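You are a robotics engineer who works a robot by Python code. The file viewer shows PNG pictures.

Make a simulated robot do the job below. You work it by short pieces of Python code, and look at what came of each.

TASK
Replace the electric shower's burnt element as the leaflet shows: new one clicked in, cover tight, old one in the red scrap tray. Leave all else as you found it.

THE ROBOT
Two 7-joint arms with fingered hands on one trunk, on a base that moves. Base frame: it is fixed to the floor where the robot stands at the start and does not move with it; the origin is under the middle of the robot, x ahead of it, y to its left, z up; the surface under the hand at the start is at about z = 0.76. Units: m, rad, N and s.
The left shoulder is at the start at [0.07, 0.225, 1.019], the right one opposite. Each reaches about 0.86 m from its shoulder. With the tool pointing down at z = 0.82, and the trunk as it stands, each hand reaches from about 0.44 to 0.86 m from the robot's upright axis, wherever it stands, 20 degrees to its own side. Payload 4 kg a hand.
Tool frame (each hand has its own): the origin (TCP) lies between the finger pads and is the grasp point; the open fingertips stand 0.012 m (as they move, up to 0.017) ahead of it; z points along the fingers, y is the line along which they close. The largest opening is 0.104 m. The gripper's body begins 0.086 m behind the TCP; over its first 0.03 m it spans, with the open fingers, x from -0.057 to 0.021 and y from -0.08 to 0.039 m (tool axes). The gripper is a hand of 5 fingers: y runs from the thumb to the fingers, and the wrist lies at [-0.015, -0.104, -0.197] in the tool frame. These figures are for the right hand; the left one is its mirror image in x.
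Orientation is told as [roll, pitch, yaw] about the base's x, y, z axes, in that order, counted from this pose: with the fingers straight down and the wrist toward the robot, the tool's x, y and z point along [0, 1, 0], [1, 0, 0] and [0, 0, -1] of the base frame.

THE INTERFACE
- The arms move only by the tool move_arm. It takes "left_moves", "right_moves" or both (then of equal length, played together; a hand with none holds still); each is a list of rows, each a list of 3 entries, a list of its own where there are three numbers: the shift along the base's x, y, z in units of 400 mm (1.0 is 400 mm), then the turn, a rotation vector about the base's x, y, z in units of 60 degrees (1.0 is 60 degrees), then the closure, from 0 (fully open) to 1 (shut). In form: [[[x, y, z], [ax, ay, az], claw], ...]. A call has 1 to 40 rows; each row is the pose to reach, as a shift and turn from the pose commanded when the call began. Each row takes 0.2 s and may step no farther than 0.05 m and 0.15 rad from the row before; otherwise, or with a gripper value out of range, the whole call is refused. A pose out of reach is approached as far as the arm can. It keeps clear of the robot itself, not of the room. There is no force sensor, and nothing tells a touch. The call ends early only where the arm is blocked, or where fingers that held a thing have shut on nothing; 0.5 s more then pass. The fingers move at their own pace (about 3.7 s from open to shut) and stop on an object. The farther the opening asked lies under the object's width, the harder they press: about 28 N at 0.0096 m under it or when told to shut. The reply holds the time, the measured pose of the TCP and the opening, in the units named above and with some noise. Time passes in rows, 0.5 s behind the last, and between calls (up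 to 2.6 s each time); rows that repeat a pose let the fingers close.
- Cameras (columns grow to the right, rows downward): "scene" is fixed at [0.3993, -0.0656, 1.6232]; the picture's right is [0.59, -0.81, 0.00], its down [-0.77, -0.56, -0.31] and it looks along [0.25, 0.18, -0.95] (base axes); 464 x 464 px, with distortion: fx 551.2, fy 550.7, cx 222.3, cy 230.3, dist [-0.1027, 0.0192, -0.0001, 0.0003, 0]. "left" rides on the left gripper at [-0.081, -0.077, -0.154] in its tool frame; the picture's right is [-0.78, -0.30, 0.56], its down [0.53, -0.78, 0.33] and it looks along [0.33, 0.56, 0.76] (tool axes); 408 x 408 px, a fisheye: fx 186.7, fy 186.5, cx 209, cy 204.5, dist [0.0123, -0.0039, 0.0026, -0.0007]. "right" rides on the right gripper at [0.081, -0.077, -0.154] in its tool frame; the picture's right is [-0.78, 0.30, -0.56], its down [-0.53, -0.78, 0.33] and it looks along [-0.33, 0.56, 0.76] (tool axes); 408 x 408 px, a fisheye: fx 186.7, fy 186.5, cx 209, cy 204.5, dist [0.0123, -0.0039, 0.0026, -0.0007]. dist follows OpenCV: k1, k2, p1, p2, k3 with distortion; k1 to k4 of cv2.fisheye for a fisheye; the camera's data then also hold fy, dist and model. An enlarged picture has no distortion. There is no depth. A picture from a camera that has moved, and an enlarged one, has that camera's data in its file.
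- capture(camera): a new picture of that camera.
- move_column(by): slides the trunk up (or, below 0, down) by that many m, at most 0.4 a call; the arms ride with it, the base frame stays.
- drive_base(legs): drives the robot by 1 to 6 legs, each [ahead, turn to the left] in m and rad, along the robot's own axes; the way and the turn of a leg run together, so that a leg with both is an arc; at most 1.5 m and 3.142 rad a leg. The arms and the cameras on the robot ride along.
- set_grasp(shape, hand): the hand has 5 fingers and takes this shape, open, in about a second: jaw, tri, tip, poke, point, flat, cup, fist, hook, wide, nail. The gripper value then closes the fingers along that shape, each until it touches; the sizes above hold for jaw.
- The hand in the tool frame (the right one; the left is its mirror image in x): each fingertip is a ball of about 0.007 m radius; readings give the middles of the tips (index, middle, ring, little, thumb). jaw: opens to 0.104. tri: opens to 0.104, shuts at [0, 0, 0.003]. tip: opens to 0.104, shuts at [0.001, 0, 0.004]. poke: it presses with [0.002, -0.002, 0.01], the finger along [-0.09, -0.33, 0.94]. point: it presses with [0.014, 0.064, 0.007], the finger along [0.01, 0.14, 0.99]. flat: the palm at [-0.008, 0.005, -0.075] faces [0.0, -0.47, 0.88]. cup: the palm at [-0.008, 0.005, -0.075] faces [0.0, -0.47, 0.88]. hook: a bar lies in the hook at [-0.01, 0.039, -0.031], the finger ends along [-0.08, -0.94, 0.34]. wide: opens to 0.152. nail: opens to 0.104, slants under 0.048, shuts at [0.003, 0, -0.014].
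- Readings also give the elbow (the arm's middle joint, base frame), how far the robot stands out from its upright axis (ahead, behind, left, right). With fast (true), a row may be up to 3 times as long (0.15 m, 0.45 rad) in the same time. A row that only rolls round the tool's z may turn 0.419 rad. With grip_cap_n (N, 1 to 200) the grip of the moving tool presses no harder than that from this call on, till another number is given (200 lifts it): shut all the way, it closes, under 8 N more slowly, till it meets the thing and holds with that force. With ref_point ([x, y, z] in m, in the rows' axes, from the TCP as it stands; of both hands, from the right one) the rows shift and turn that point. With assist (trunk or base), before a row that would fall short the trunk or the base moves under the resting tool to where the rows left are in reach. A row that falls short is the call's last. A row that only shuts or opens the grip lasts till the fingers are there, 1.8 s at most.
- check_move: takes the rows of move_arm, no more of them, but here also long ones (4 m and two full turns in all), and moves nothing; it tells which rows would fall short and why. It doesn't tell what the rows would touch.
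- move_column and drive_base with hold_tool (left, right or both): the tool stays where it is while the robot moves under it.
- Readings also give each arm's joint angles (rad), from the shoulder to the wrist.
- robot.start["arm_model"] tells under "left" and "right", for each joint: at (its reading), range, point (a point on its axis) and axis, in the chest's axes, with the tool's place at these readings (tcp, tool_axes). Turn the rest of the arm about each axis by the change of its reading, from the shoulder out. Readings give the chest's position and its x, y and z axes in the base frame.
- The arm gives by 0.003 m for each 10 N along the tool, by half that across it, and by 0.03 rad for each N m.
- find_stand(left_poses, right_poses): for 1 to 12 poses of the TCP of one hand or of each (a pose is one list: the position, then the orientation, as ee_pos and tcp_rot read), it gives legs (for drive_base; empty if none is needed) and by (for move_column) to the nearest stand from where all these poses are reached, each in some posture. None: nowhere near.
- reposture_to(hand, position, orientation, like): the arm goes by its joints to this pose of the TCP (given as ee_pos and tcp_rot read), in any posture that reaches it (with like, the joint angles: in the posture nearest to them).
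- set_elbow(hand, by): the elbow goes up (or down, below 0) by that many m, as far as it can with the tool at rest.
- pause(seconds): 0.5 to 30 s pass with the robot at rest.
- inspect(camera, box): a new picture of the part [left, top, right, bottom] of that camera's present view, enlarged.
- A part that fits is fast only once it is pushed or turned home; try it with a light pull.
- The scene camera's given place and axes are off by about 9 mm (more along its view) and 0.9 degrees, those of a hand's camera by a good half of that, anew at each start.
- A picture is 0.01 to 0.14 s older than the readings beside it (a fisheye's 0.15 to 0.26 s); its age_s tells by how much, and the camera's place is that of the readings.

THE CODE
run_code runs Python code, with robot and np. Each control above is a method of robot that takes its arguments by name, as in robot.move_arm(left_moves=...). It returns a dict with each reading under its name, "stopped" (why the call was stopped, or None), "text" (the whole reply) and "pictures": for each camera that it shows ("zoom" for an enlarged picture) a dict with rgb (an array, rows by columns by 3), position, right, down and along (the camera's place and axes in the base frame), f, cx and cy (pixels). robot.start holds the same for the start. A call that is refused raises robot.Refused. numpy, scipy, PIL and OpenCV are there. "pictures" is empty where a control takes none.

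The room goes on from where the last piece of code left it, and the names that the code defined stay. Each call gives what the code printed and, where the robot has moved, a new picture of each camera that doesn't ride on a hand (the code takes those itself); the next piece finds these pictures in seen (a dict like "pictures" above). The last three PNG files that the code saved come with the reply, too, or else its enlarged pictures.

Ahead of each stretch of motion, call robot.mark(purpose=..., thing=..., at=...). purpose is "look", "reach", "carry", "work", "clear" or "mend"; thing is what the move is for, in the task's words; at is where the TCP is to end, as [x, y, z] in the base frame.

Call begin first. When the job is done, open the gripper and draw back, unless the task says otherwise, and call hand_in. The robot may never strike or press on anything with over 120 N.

Request:
begin()

```text
The code runs in /workdir/runs/start0.
t: 0.0
left_ee_pos: [0.5438, 0.2877, 0.9227]
left_tcp_rot: [0.0, 0.002, 0.0]
left_width: 0.1037
left_shape: jaw
left_fingertips: [[-0.0057, 0.0579, 0.0031], [0.011, 0.059, 0.0038], [0.0286, 0.0601, -0.0004], [0.0429, 0.0571, -0.0199], [0.0, -0.0592, 0.0021]]
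left_joint angles: [0.915, 0.635, -0.241, 1.96, 0.744, -1.99, 0.456]
left_elbow: [0.2923, 0.4136, 0.871]
right_ee_pos: [0.6034, -0.0935, 0.9456]
right_tcp_rot: [-0.002, 0.002, -0.001]
right_width: 0.1036
right_shape: jaw
right_fingertips: [[0.0056, 0.0574, 0.0032], [-0.0109, 0.0589, 0.0047], [-0.0278, 0.0594, 0.0002], [-0.0427, 0.0573, -0.0188], [-0.0005, -0.0586, 0.0028]]
right_joint angles: [1.44, 0.435, -0.997, 1.662, 0.885, -1.768, 0.949]
right_elbow: [0.3756, -0.3488, 0.9924]
trunk travel left (down, up): [-0.514, 0.426]
robot x, y, heading: [-0.0011, 0.0023, 0.003]
stands out: [0.679, 0.27, 0.494, 0.426]
chest position: [0.0011, 0.0008, 1.0194]
chest axes: [[1.0, 0.0, -0.0002], [0.0, 1.0, -0.0001], [0.0002, 0.0001, 1.0]]
at 0 s; pictures: scene
```

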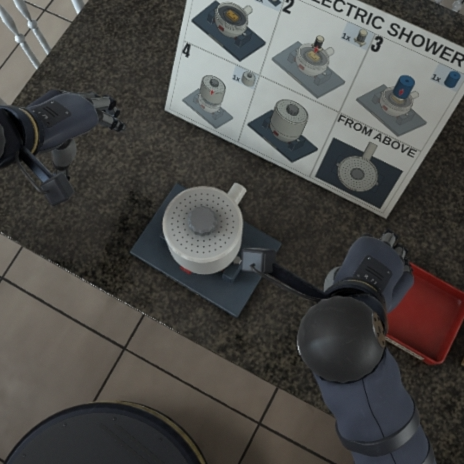

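```python
from PIL import Image
import cv2
print(robot.start.keys())
def save(p,name,scale=1):
    im=Image.fromarray(np.asarray(p['rgb']).astype(np.uint8))
    if scale!=1: im=im.resize((int(im.width*scale),int(im.height*scale)),Image.LANCZOS)
    im.save(name)
r=robot.inspect(camera='scene',box=[160,0,464,230])
print(r['text']); print({k:v for k,v in r['pictures']['zoom'].items() if k!='rgb'}, r['pictures']['zoom']['rgb'].shape)
save(r['pictures']['zoom'],'a.png')
for c in ['left','right']:
    r=robot.capture(camera=c); save(r['pictures'][c],c+'.png',2)
    print({k:v for k,v in r['pictures'][c].items() if k!='rgb'})
print(robot.start['arm_model'])
```

```text
dict_keys(['stopped', 'text', 't', 'left_ee_pos', 'left_tcp_rot', 'left_width', 'left_shape', 'left_fingertips', 'left_joint angles', 'left_elbow', 'right_ee_pos', 'right_tcp_rot', 'right_width', 'right_shape', 'right_fingertips', 'right_joint angles', 'right_elbow', 'trunk travel left (down, up)', 'robot x, y, heading', 'stands out', 'chest position', 'chest axes', 'pictures', 'arm_model'])
1.48 times; it has an f, cx and cy of its own
{'position': array([ 0.3993, -0.0656,  1.6232]), 'right': array([ 0.5861, -0.8103,  0.    ]), 'down': array([-0.7707, -0.5574, -0.3088]), 'along': array([ 0.2502,  0.181 , -0.9511]), 'f': 813.2, 'cx': 93.6, 'cy': 371.1, 'age_s': 0.073} (464, 464, 3)
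{'position': array([0.466 , 0.2047, 1.0772]), 'right': array([-0.2977, -0.7759, -0.5562]), 'down': array([-0.777 ,  0.5354, -0.3309]), 'along': array([ 0.5545,  0.3336, -0.7623]), 'f': 186.7, 'cx': 209.0, 'cy': 204.5, 'fy': 186.5, 'dist': array([ 0.0123, -0.0039,  0.0026, -0.0007]), 'model': 'fisheye', 'age_s': 0.233}
{'position': array([ 0.5267, -0.0137,  1.1001]), 'right': array([ 0.2956, -0.7767,  0.5563]), 'down': array([-0.7772, -0.5341, -0.3326]), 'along': array([ 0.5554, -0.3341, -0.7615]), 'f': 186.7, 'cx': 209.0, 'cy': 204.5, 'fy': 186.5, 'dist': array([ 0.0123, -0.0039,  0.0026, -0.0007]), 'model': 'fisheye', 'age_s': 0.208}
{'left': {'at': [0.91368, 0.63495, -0.24016, 1.95966, 0.74386, -1.98985, 0.45623], 'range': [[-1.15192, 2.96706], [-0.40143, 2.56563], [-2.56563, 2.56563], [0.03491, 2.51327], [-2.86234, 2.86234], [-2.00713, 2.00713], [-3.00197, 3.00197]], 'point': [[0.0698, 0.1549, 0.0001], [0.0698, 0.2249, 0.0001], [0.1329, 0.2836, -0.0486], [0.2943, 0.4168, -0.1485], [0.3522, 0.3865, -0.0712], [0.4387, 0.3017, 0.1013], [0.4718, 0.3017, 0.0574]], 'axis': [[0.0, -1.0, -0.0001], [0.6106, -0.0001, 0.7919], [-0.6376, -0.5931, 0.4916], [0.3109, -0.782, -0.5402], [-0.4105, 0.4021, -0.8184], [-0.3516, -0.8979, -0.2649], [-0.6014, -0.0002, 0.7989]], 'slides': [False, False, False, False, False, False, False], 'tcp': [0.5431, 0.2867, -0.096], 'tool_axes': [[-0.0004, 1.0, -0.0001], [1.0, 0.0004, -0.0005], [-0.0005, -0.0001, -1.0]]}, 'right': {'at': [1.43902, 0.43459, -0.99728, 1.66173, 0.88523, -1.76872, 0.94911], 'range': [[-1.15192, 2.96706], [-0.40143, 2.56563], [-2.56563, 2.56563], [0.03491, 2.51327], [-2.86234, 2.86234], [-2.00713, 2.00713], [-3.00197, 3.00197]], 'point': [[0.0698, -0.1551, 0.0001], [0.0698, -0.2251, 0.0001], [0.1588, -0.2668, -0.0117], [0.375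, -0.3488, -0.0294], [0.4272, -0.2767, 0.0188], [0.4986, -0.1087, 0.1243], [0.5316, -0.1088, 0.0803]], 'axis': [[0.0, -1.0, -0.0001], [-0.1311, 0.0001, -0.9914], [0.8992, -0.421, -0.119], [-0.1163, -0.4922, 0.8627], [0.3384, 0.797, 0.5004], [0.6491, -0.5827, 0.489], [0.6014, -0.0005, -0.7989]], 'slides': [False, False, False, False, False, False, False], 'tcp': [0.6029, -0.0938, -0.073], 'tool_axes': [[0.0006, 1.0, -0.0002], [1.0, -0.0006, -0.0005], [-0.0005, -0.0002, -1.0]]}}
at 0 s; pictures: a.png, left.png, right.png
```

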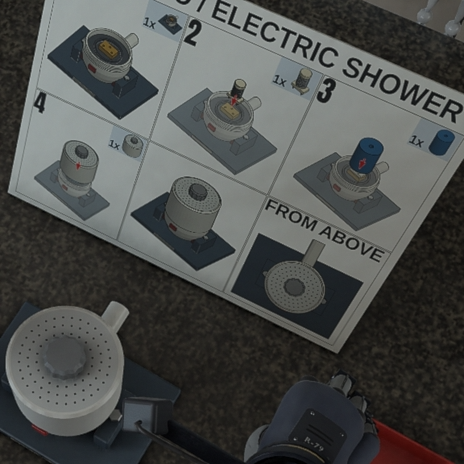

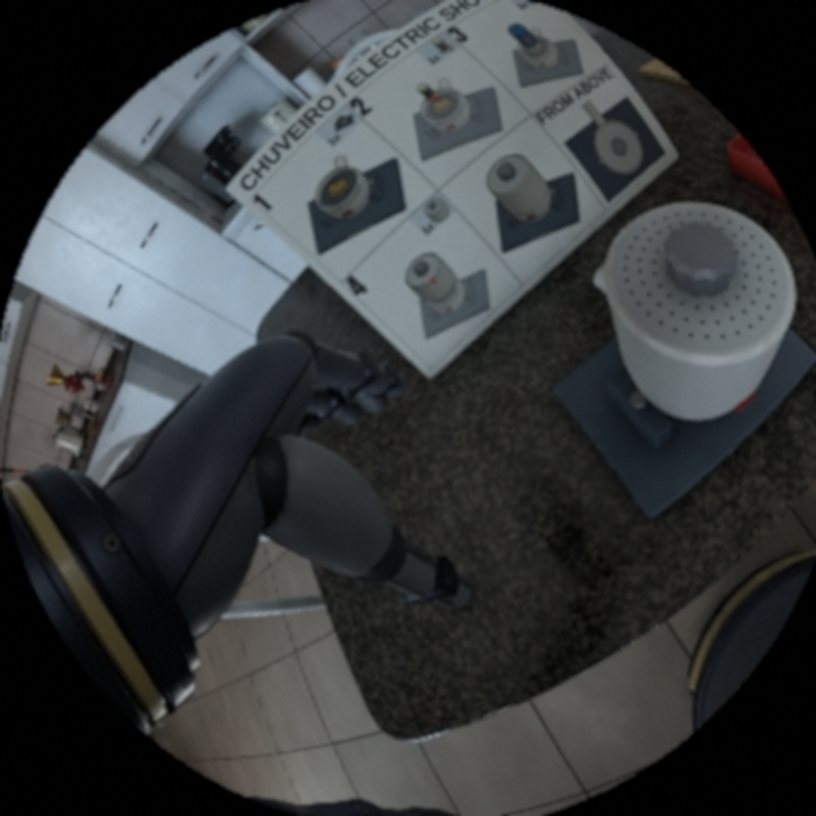

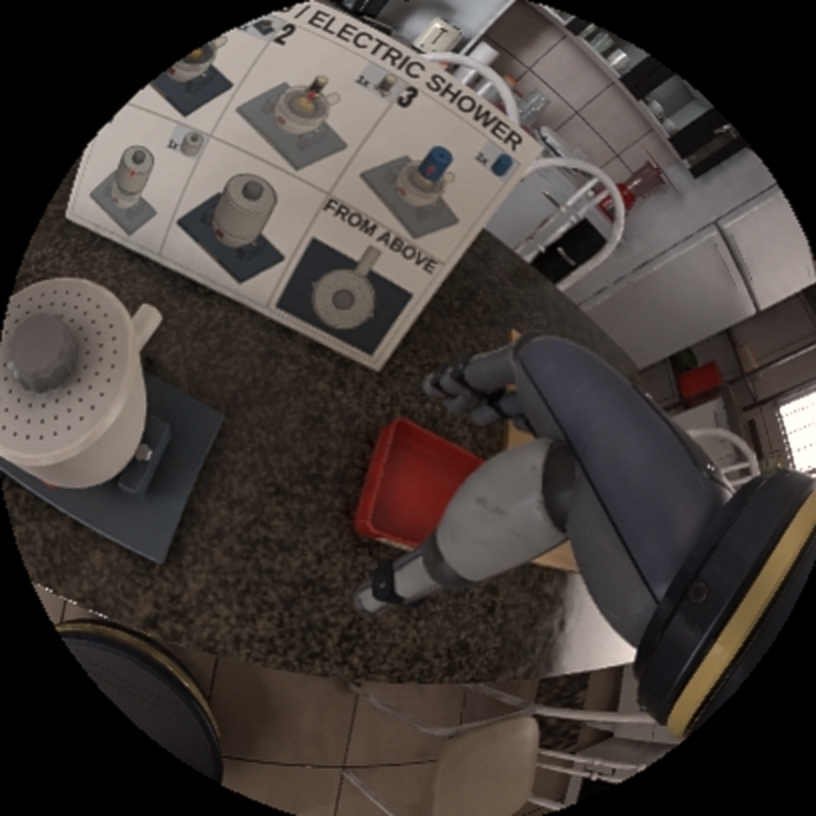

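```python
def zoom(cam,box,name=None,scale=2):
    r=robot.inspect(camera=cam,box=[int(b) for b in box]); p=r['pictures']['zoom']
    if name: save(p,name,scale)
    return p
zoom('scene',[185,0,285,85],'a.png')
zoom('scene',[270,15,375,110],'b.png')
zoom('scene',[355,45,464,150],'c.png')
```

```text
at 0 s; pictures: a.png, b.png, c.png
```

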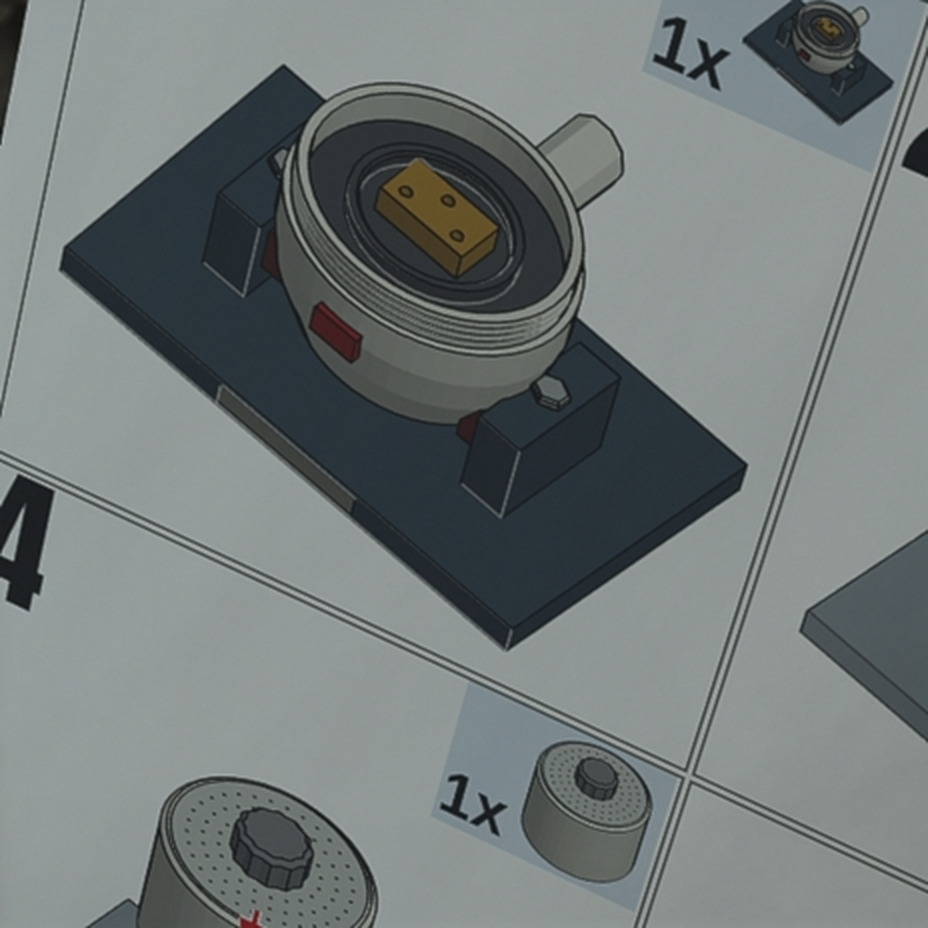

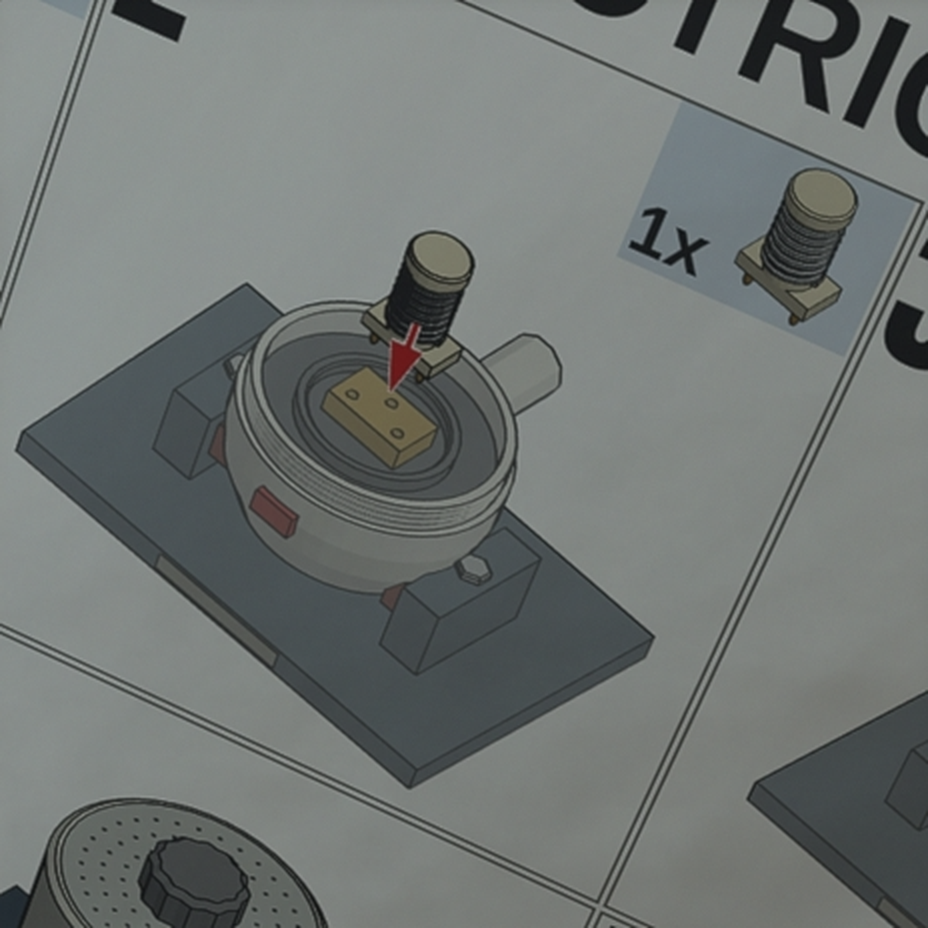

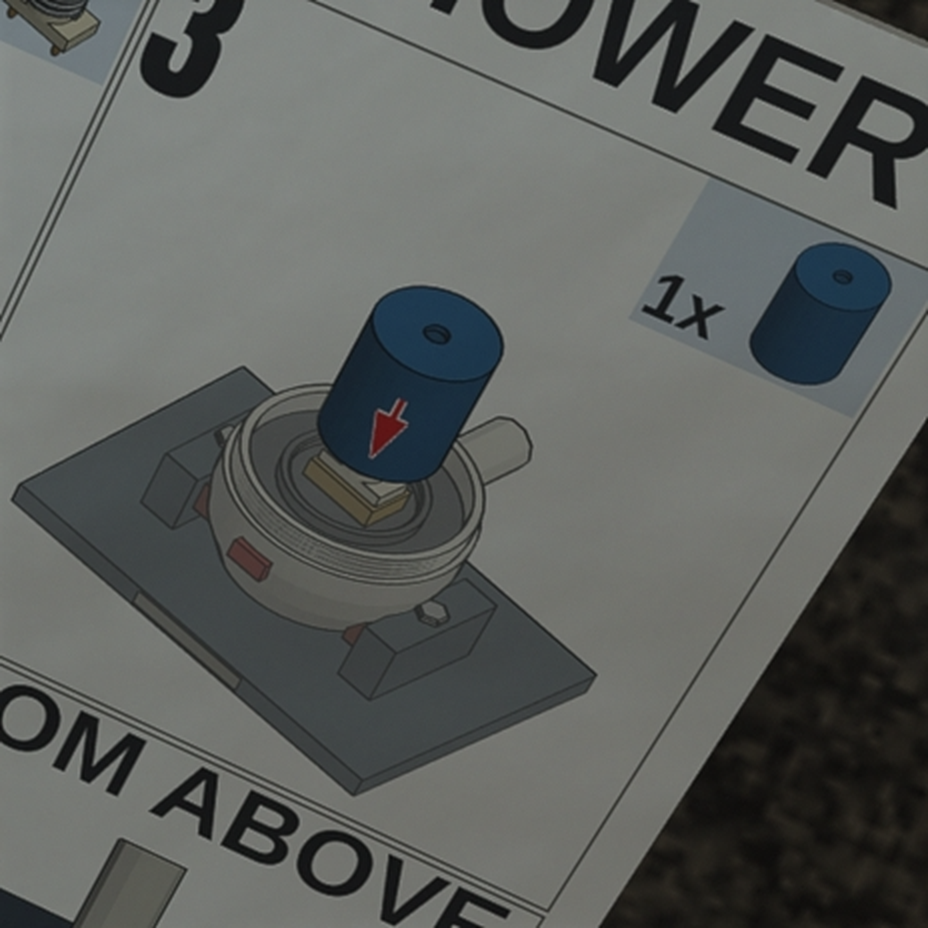

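```python
zoom('scene',[170,45,270,145],'a.png')
zoom('scene',[240,85,410,220],'b.png')
zoom('scene',[125,165,290,325],'c.png')
```

```text
at 0 s; pictures: a.png, b.png, c.png
```

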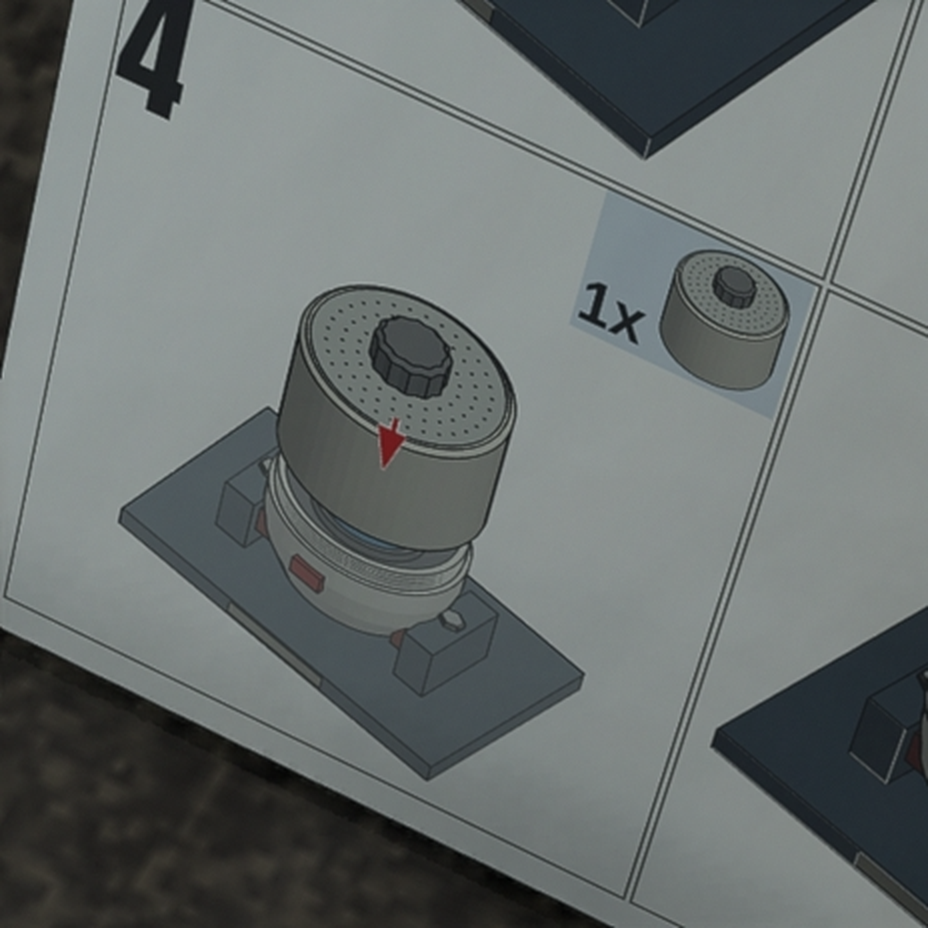

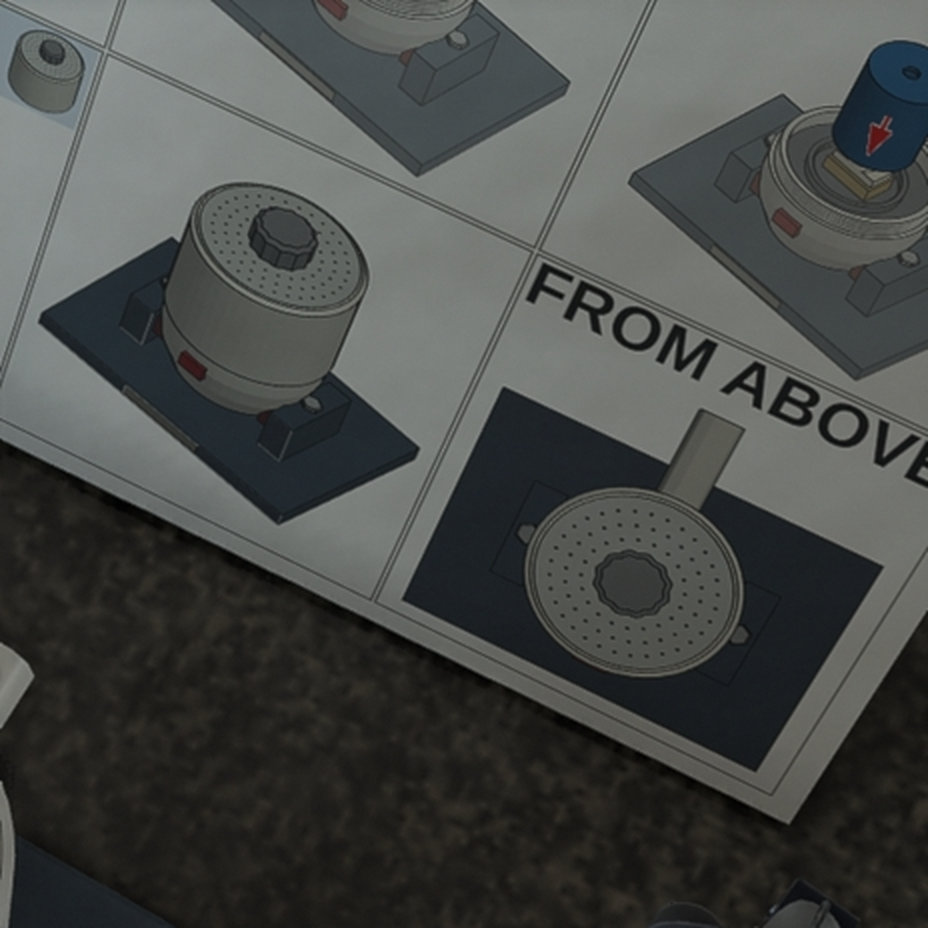

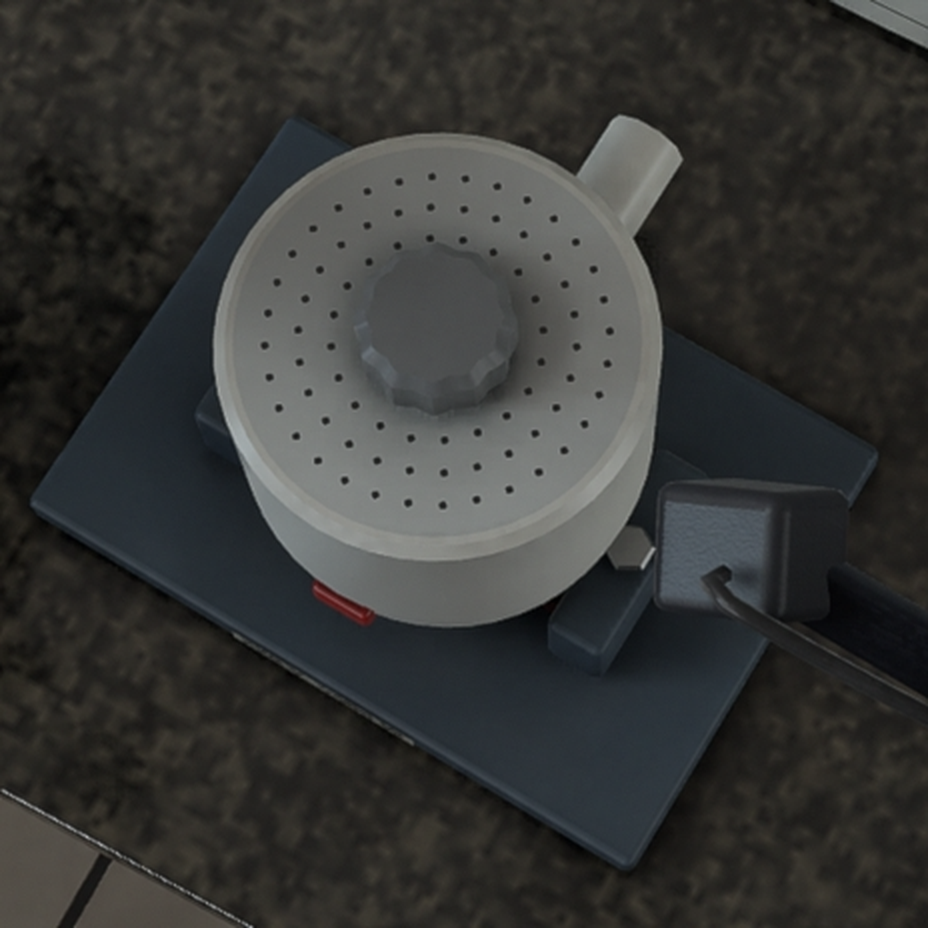

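```python
zoom('scene',[350,220,464,400],'a.png')
zoom('right',[165,150,320,305],'b.png')
zoom('left',[290,10,408,128],'c.png')
```

```text
at 0 s; pictures: a.png, b.png, c.png
```

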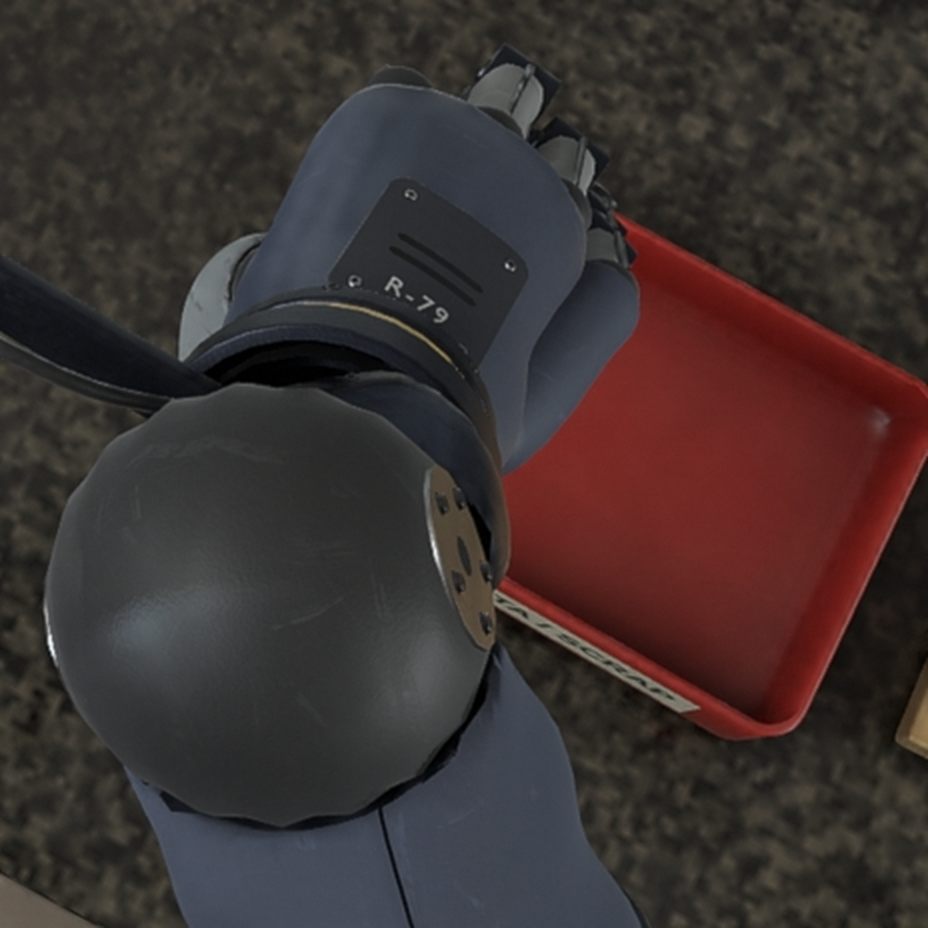

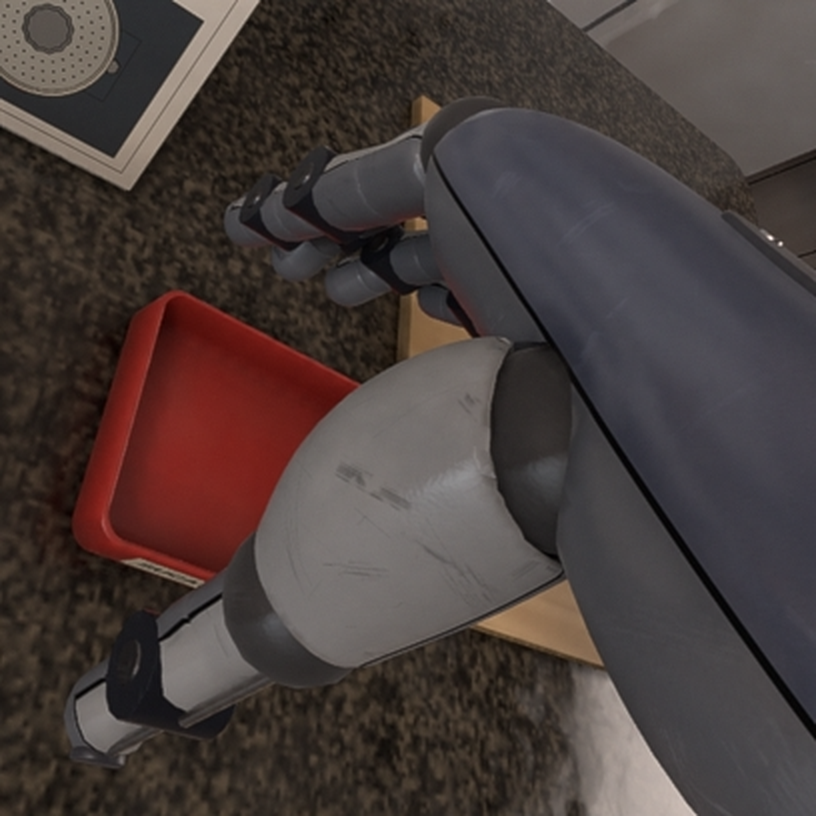

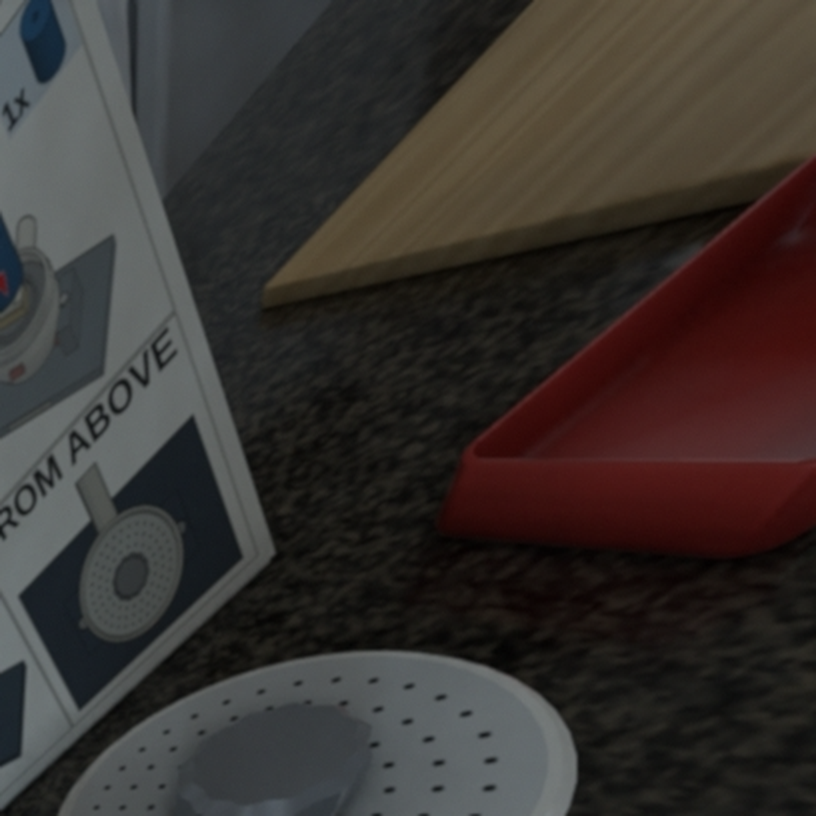

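```python
zoom('scene',[0,50,170,230],'a.png')
zoom('left',[100,110,290,380],'b.png')
zoom('left',[330,10,408,200],'c.png')
```

```text
at 0 s; pictures: a.png, b.png, c.png
```

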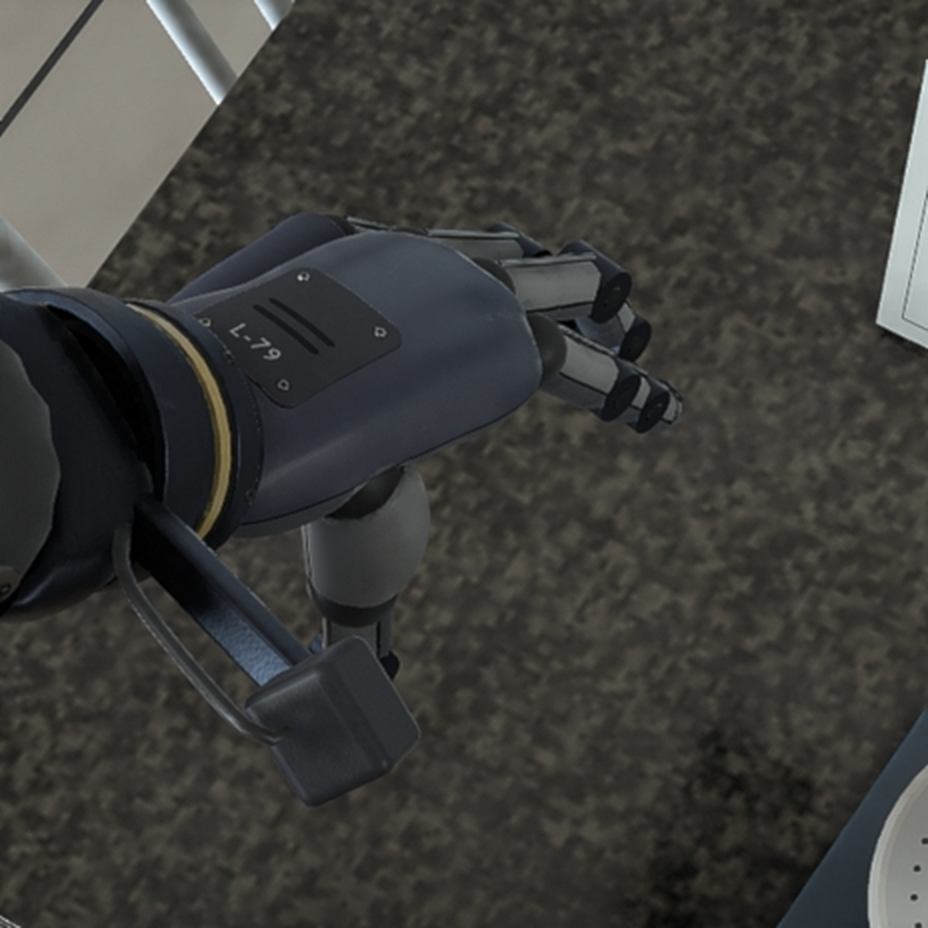

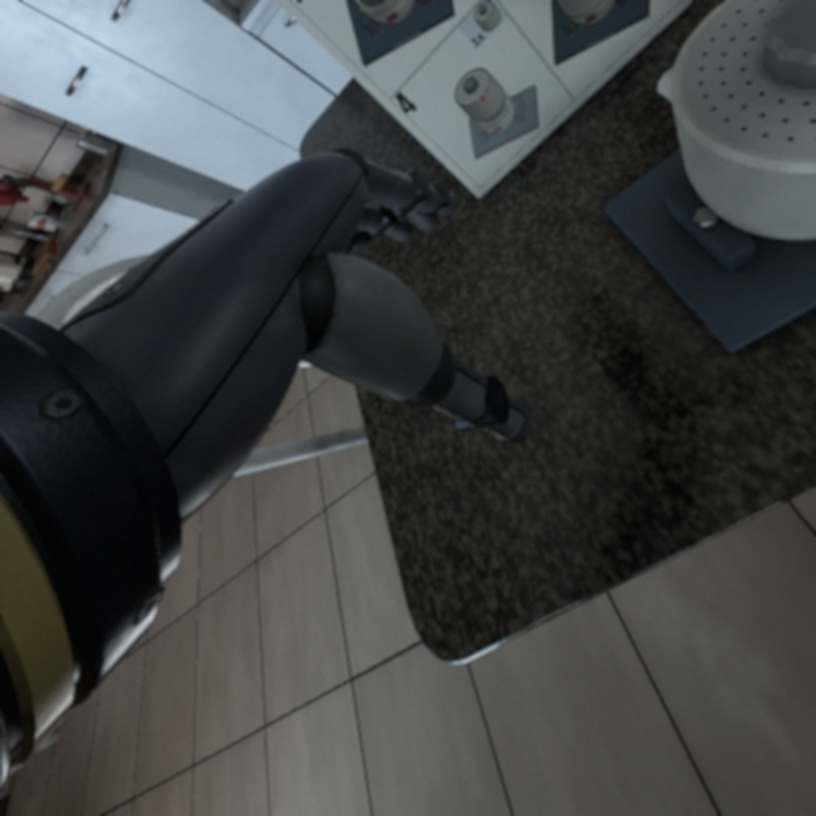

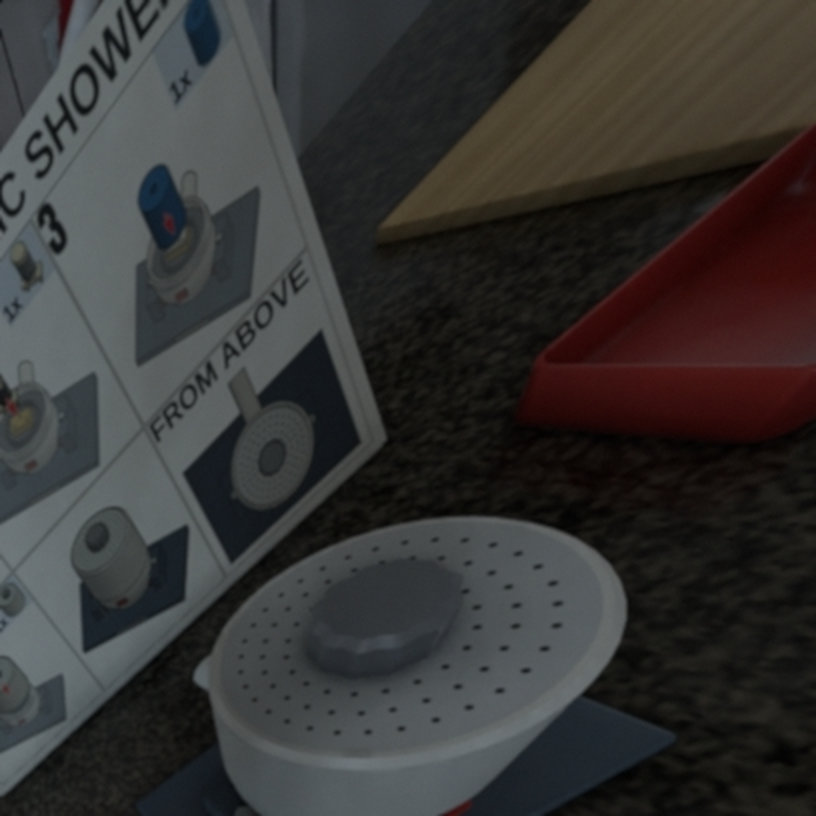

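```python
from scipy.spatial.transform import Rotation as Rot
from scipy.optimize import least_squares
np.set_printoptions(precision=4,suppress=True,linewidth=160)
def camR(p):
    M=np.array([p['right'],p['down'],p['along']],float).T
    u,s,vt=np.linalg.svd(M); return u@vt
def dircam(p,uv):
    uv=np.asarray(uv,float).reshape(-1,1,2)
    K=np.array([[p['f'],0,p['cx']],[0,p.get('fy',p['f']),p['cy']],[0,0,1]])
    if p.get('model')=='fisheye':
        xy=(uv[:,0]-[p['cx'],p['cy']])/[p['f'],p['fy']]
        td=np.linalg.norm(xy,axis=1); th=td.copy(); k=p['dist']
        for i in range(30): th=td/(1+k[0]*th**2+k[1]*th**4+k[2]*th**6+k[3]*th**8)
        d=np.c_[xy/np.maximum(td,1e-9)[:,None]*np.sin(th)[:,None],np.cos(th)]
        return d
    elif p.get('dist') is not None:
        xy=cv2.undistortPoints(uv,K,np.array(p['dist'],float))[:,0]
    else: xy=(uv[:,0]-[p['cx'],p['cy']])/p['f']
    d=np.c_[xy,np.ones(len(xy))]; return d/np.linalg.norm(d,axis=1)[:,None]
def ray(p,uv): return np.array(p['position'],float),(camR(p)@dircam(p,uv).T).T
def onz(p,uv,z):
    o,d=ray(p,uv); return (o+d*((z-o[2])/d[:,2])[:,None]).squeeze()
def proj(p,X):
    X=np.asarray(X,float).reshape(-1,3); c=(X-p['position'])@camR(p)
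    if p.get('model')=='fisheye':
        r=np.linalg.norm(c[:,:2],axis=1); th=np.arctan2(r,c[:,2]);k=p['dist']
        td=th*(1+k[0]*th**2+k[1]*th**4+k[2]*th**6+k[3]*th**8)
        return c[:,:2]/np.maximum(r,1e-9)[:,None]*td[:,None]*[p['f'],p['fy']]+[p['cx'],p['cy']]
    xy=c[:,:2]/c[:,2:]
    if p.get('dist') is not None:
        K=np.array([[p['f'],0,p['cx']],[0,p.get('fy',p['f']),p['cy']],[0,0,1]])
        return cv2.projectPoints(c,np.zeros(3),np.zeros(3),K,np.array(p['dist'],float))[0][:,0]
    return xy*p['f']+[p['cx'],p['cy']]
def tri(obs):
    A=np.zeros((3,3));b=np.zeros(3);L=[]
    for p,uv in obs:
        o,d=ray(p,uv);d=d[0];P=np.eye(3)-np.outer(d,d);A+=P;b+=P@o;L.append((P,o))
    X=np.linalg.solve(A,b); return X,[round(float(np.linalg.norm(P@(X-o))),4) for P,o in L]
S0=zoom('scene',[125,165,290,325],'a.png')
L0=zoom('left',[275,90,408,260],'b.png')
R0=zoom('right',[0,130,125,290],'c.png')
for p in (S0,L0,R0): print({k:v for k,v in p.items() if k!='rgb'},p['rgb'].shape)
```

```text
{'position': array([ 0.3993, -0.0656,  1.6232]), 'right': array([ 0.5861, -0.8103,  0.    ]), 'down': array([-0.7707, -0.5574, -0.3088]), 'along': array([ 0.2502,  0.181 , -0.9511]), 'f': 1541.6, 'cx': 273.8, 'cy': 190.3, 'age_s': 0.073} (464, 464, 3)
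{'position': array([0.466 , 0.2047, 1.0772]), 'right': array([-0.2977, -0.7759, -0.5562]), 'down': array([-0.777 ,  0.5354, -0.3309]), 'along': array([ 0.5545,  0.3336, -0.7623]), 'f': 153.1, 'cx': 79.4, 'cy': 328.2, 'age_s': 0.233} (408, 408, 3)
{'position': array([ 0.5267, -0.0137,  1.1001]), 'right': array([ 0.2956, -0.7767,  0.5563]), 'down': array([-0.7772, -0.5341, -0.3326]), 'along': array([ 0.5554, -0.3341, -0.7615]), 'f': 95.1, 'cx': 203.8, 'cy': 203.8, 'age_s': 0.208} (408, 408, 3)
at 0 s; pictures: a.png, b.png, c.png
```

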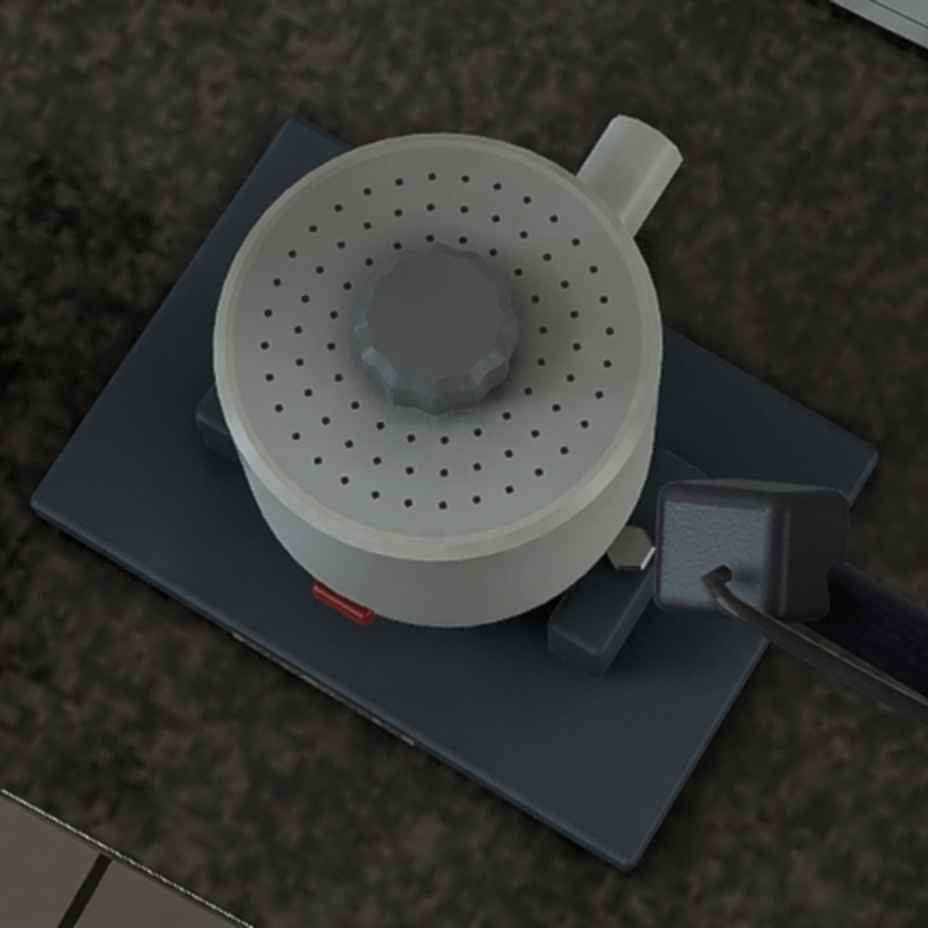

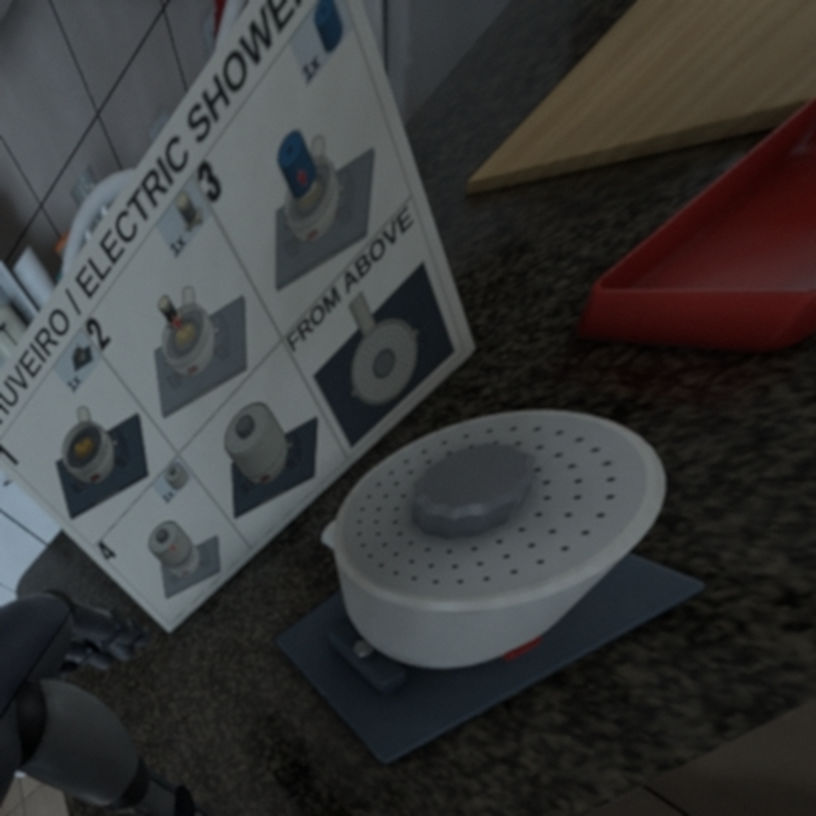

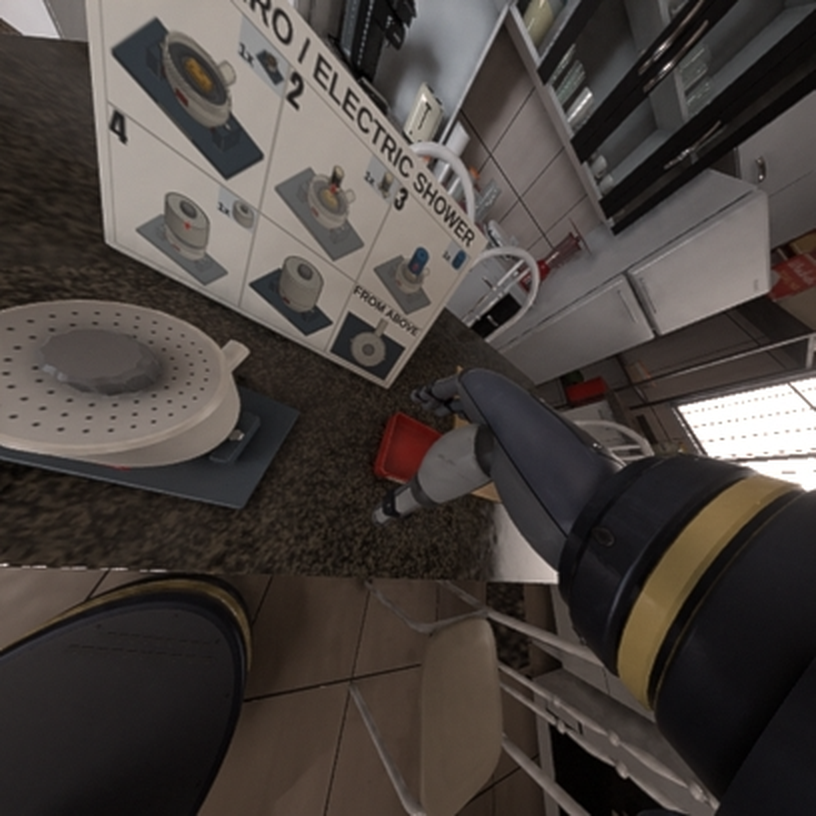

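```python
def h(u,v,s=2): return [(u+.5)/s-.5,(v+.5)/s-.5]
print('knob',tri([(S0,h(437,314)),(L0,h(472,478)),(R0,h(90,355))]))
print('FL',tri([(S0,h(293,118)),(L0,h(277,640))]))
print('NL',tri([(S0,h(31,502)),(L0,h(386,761))]))
print('NR',tri([(S0,h(628,866)),(L0,h(703,584)),(R0,h(238,505))]))
print('FR',tri([(S0,h(879,452)),(R0,h(300,411))]))
SF=robot.capture(camera='scene')['pictures']['scene']
print({k:v for k,v in SF.items() if k!='rgb'})
print('leaflet BL',tri([(SF,[164.5,109]),(L0,h(169,631)),(R0,h(106,243))]))
print('leaflet BR',tri([(SF,[387,217.5]),(L0,h(475,349)),(R0,h(387,388))]))
LF0=robot.capture(camera='left')['pictures']['left'];RF0=robot.capture(camera='right')['pictures']['right']
print('leaflet TR',onz(RF0,h(543,148),1.0),onz(RF0,h(543,148),0.95),onz(LF0,h(226,187),1.0),onz(LF0,h(226,187),0.95))
print('board corner',tri([(L0,h(468,181)),(RF0,h(513,330))]), onz(RF0,h(577,571),.77),onz(RF0,h(530,562),.77))
print('tray',onz(RF0,[h(398,420),h(360,532)],.785),onz(SF,[[441,362],[464,290]],.785))
print('edge',onz(SF,[[0,234],[170,328],[84,0],[20,95]],.76))
```

```text
knob (array([0.5652, 0.1012, 0.9292]), [0.0149, 0.0064, 0.0096])
FL (array([0.6476, 0.2119, 0.7355]), [0.0097, 0.0097])
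NL (array([0.4924, 0.1896, 0.7968]), [0.0114, 0.0114])
NR (array([0.5086, 0.0007, 0.7899]), [0.0124, 0.0065, 0.0066])
FR (array([0.8121, 0.0548, 0.2805]), [0.0067, 0.0067])
{'position': array([ 0.3993, -0.0656,  1.6232]), 'right': array([ 0.5861, -0.8103,  0.    ]), 'down': array([-0.7707, -0.5574, -0.3088]), 'along': array([ 0.2502,  0.181 , -0.9511]), 'f': 551.2, 'cx': 222.3, 'cy': 230.3, 'fy': 550.7, 'dist': array([-0.1027,  0.0192, -0.0001,  0.0003,  0.    ]), 'model': 'radial', 'age_s': 0.073}
leaflet BL (array([0.7286, 0.3173, 0.7643]), [0.0196, 0.0067, 0.015])
leaflet BR (array([ 0.7965, -0.1076,  0.7586]), [0.0101, 0.0076, 0.0116])
leaflet TR [ 1.1014 -0.0937  1.    ] [ 1.3885 -0.1336  0.95  ] [1.1484 0.4275 1.    ] [1.5904 0.5718 0.95  ]
board corner (array([ 0.9935, -0.2573,  0.7855]), [0.0001, 0.0001]) [ 0.6852 -0.5024  0.77  ] [ 0.6648 -0.3877  0.77  ]
tray [[ 0.7301 -0.1342  0.785 ]
 [ 0.605  -0.1409  0.785 ]] [[ 0.6438 -0.2974  0.785 ]
 [ 0.7628 -0.2727  0.785 ]]
edge [[0.4033 0.3959 0.76  ]
 [0.4482 0.0707 0.76  ]
 [0.8524 0.597  0.76  ]
 [0.6205 0.5512 0.76  ]]
at 0 s; pictures: none, as the robot has not moved
```

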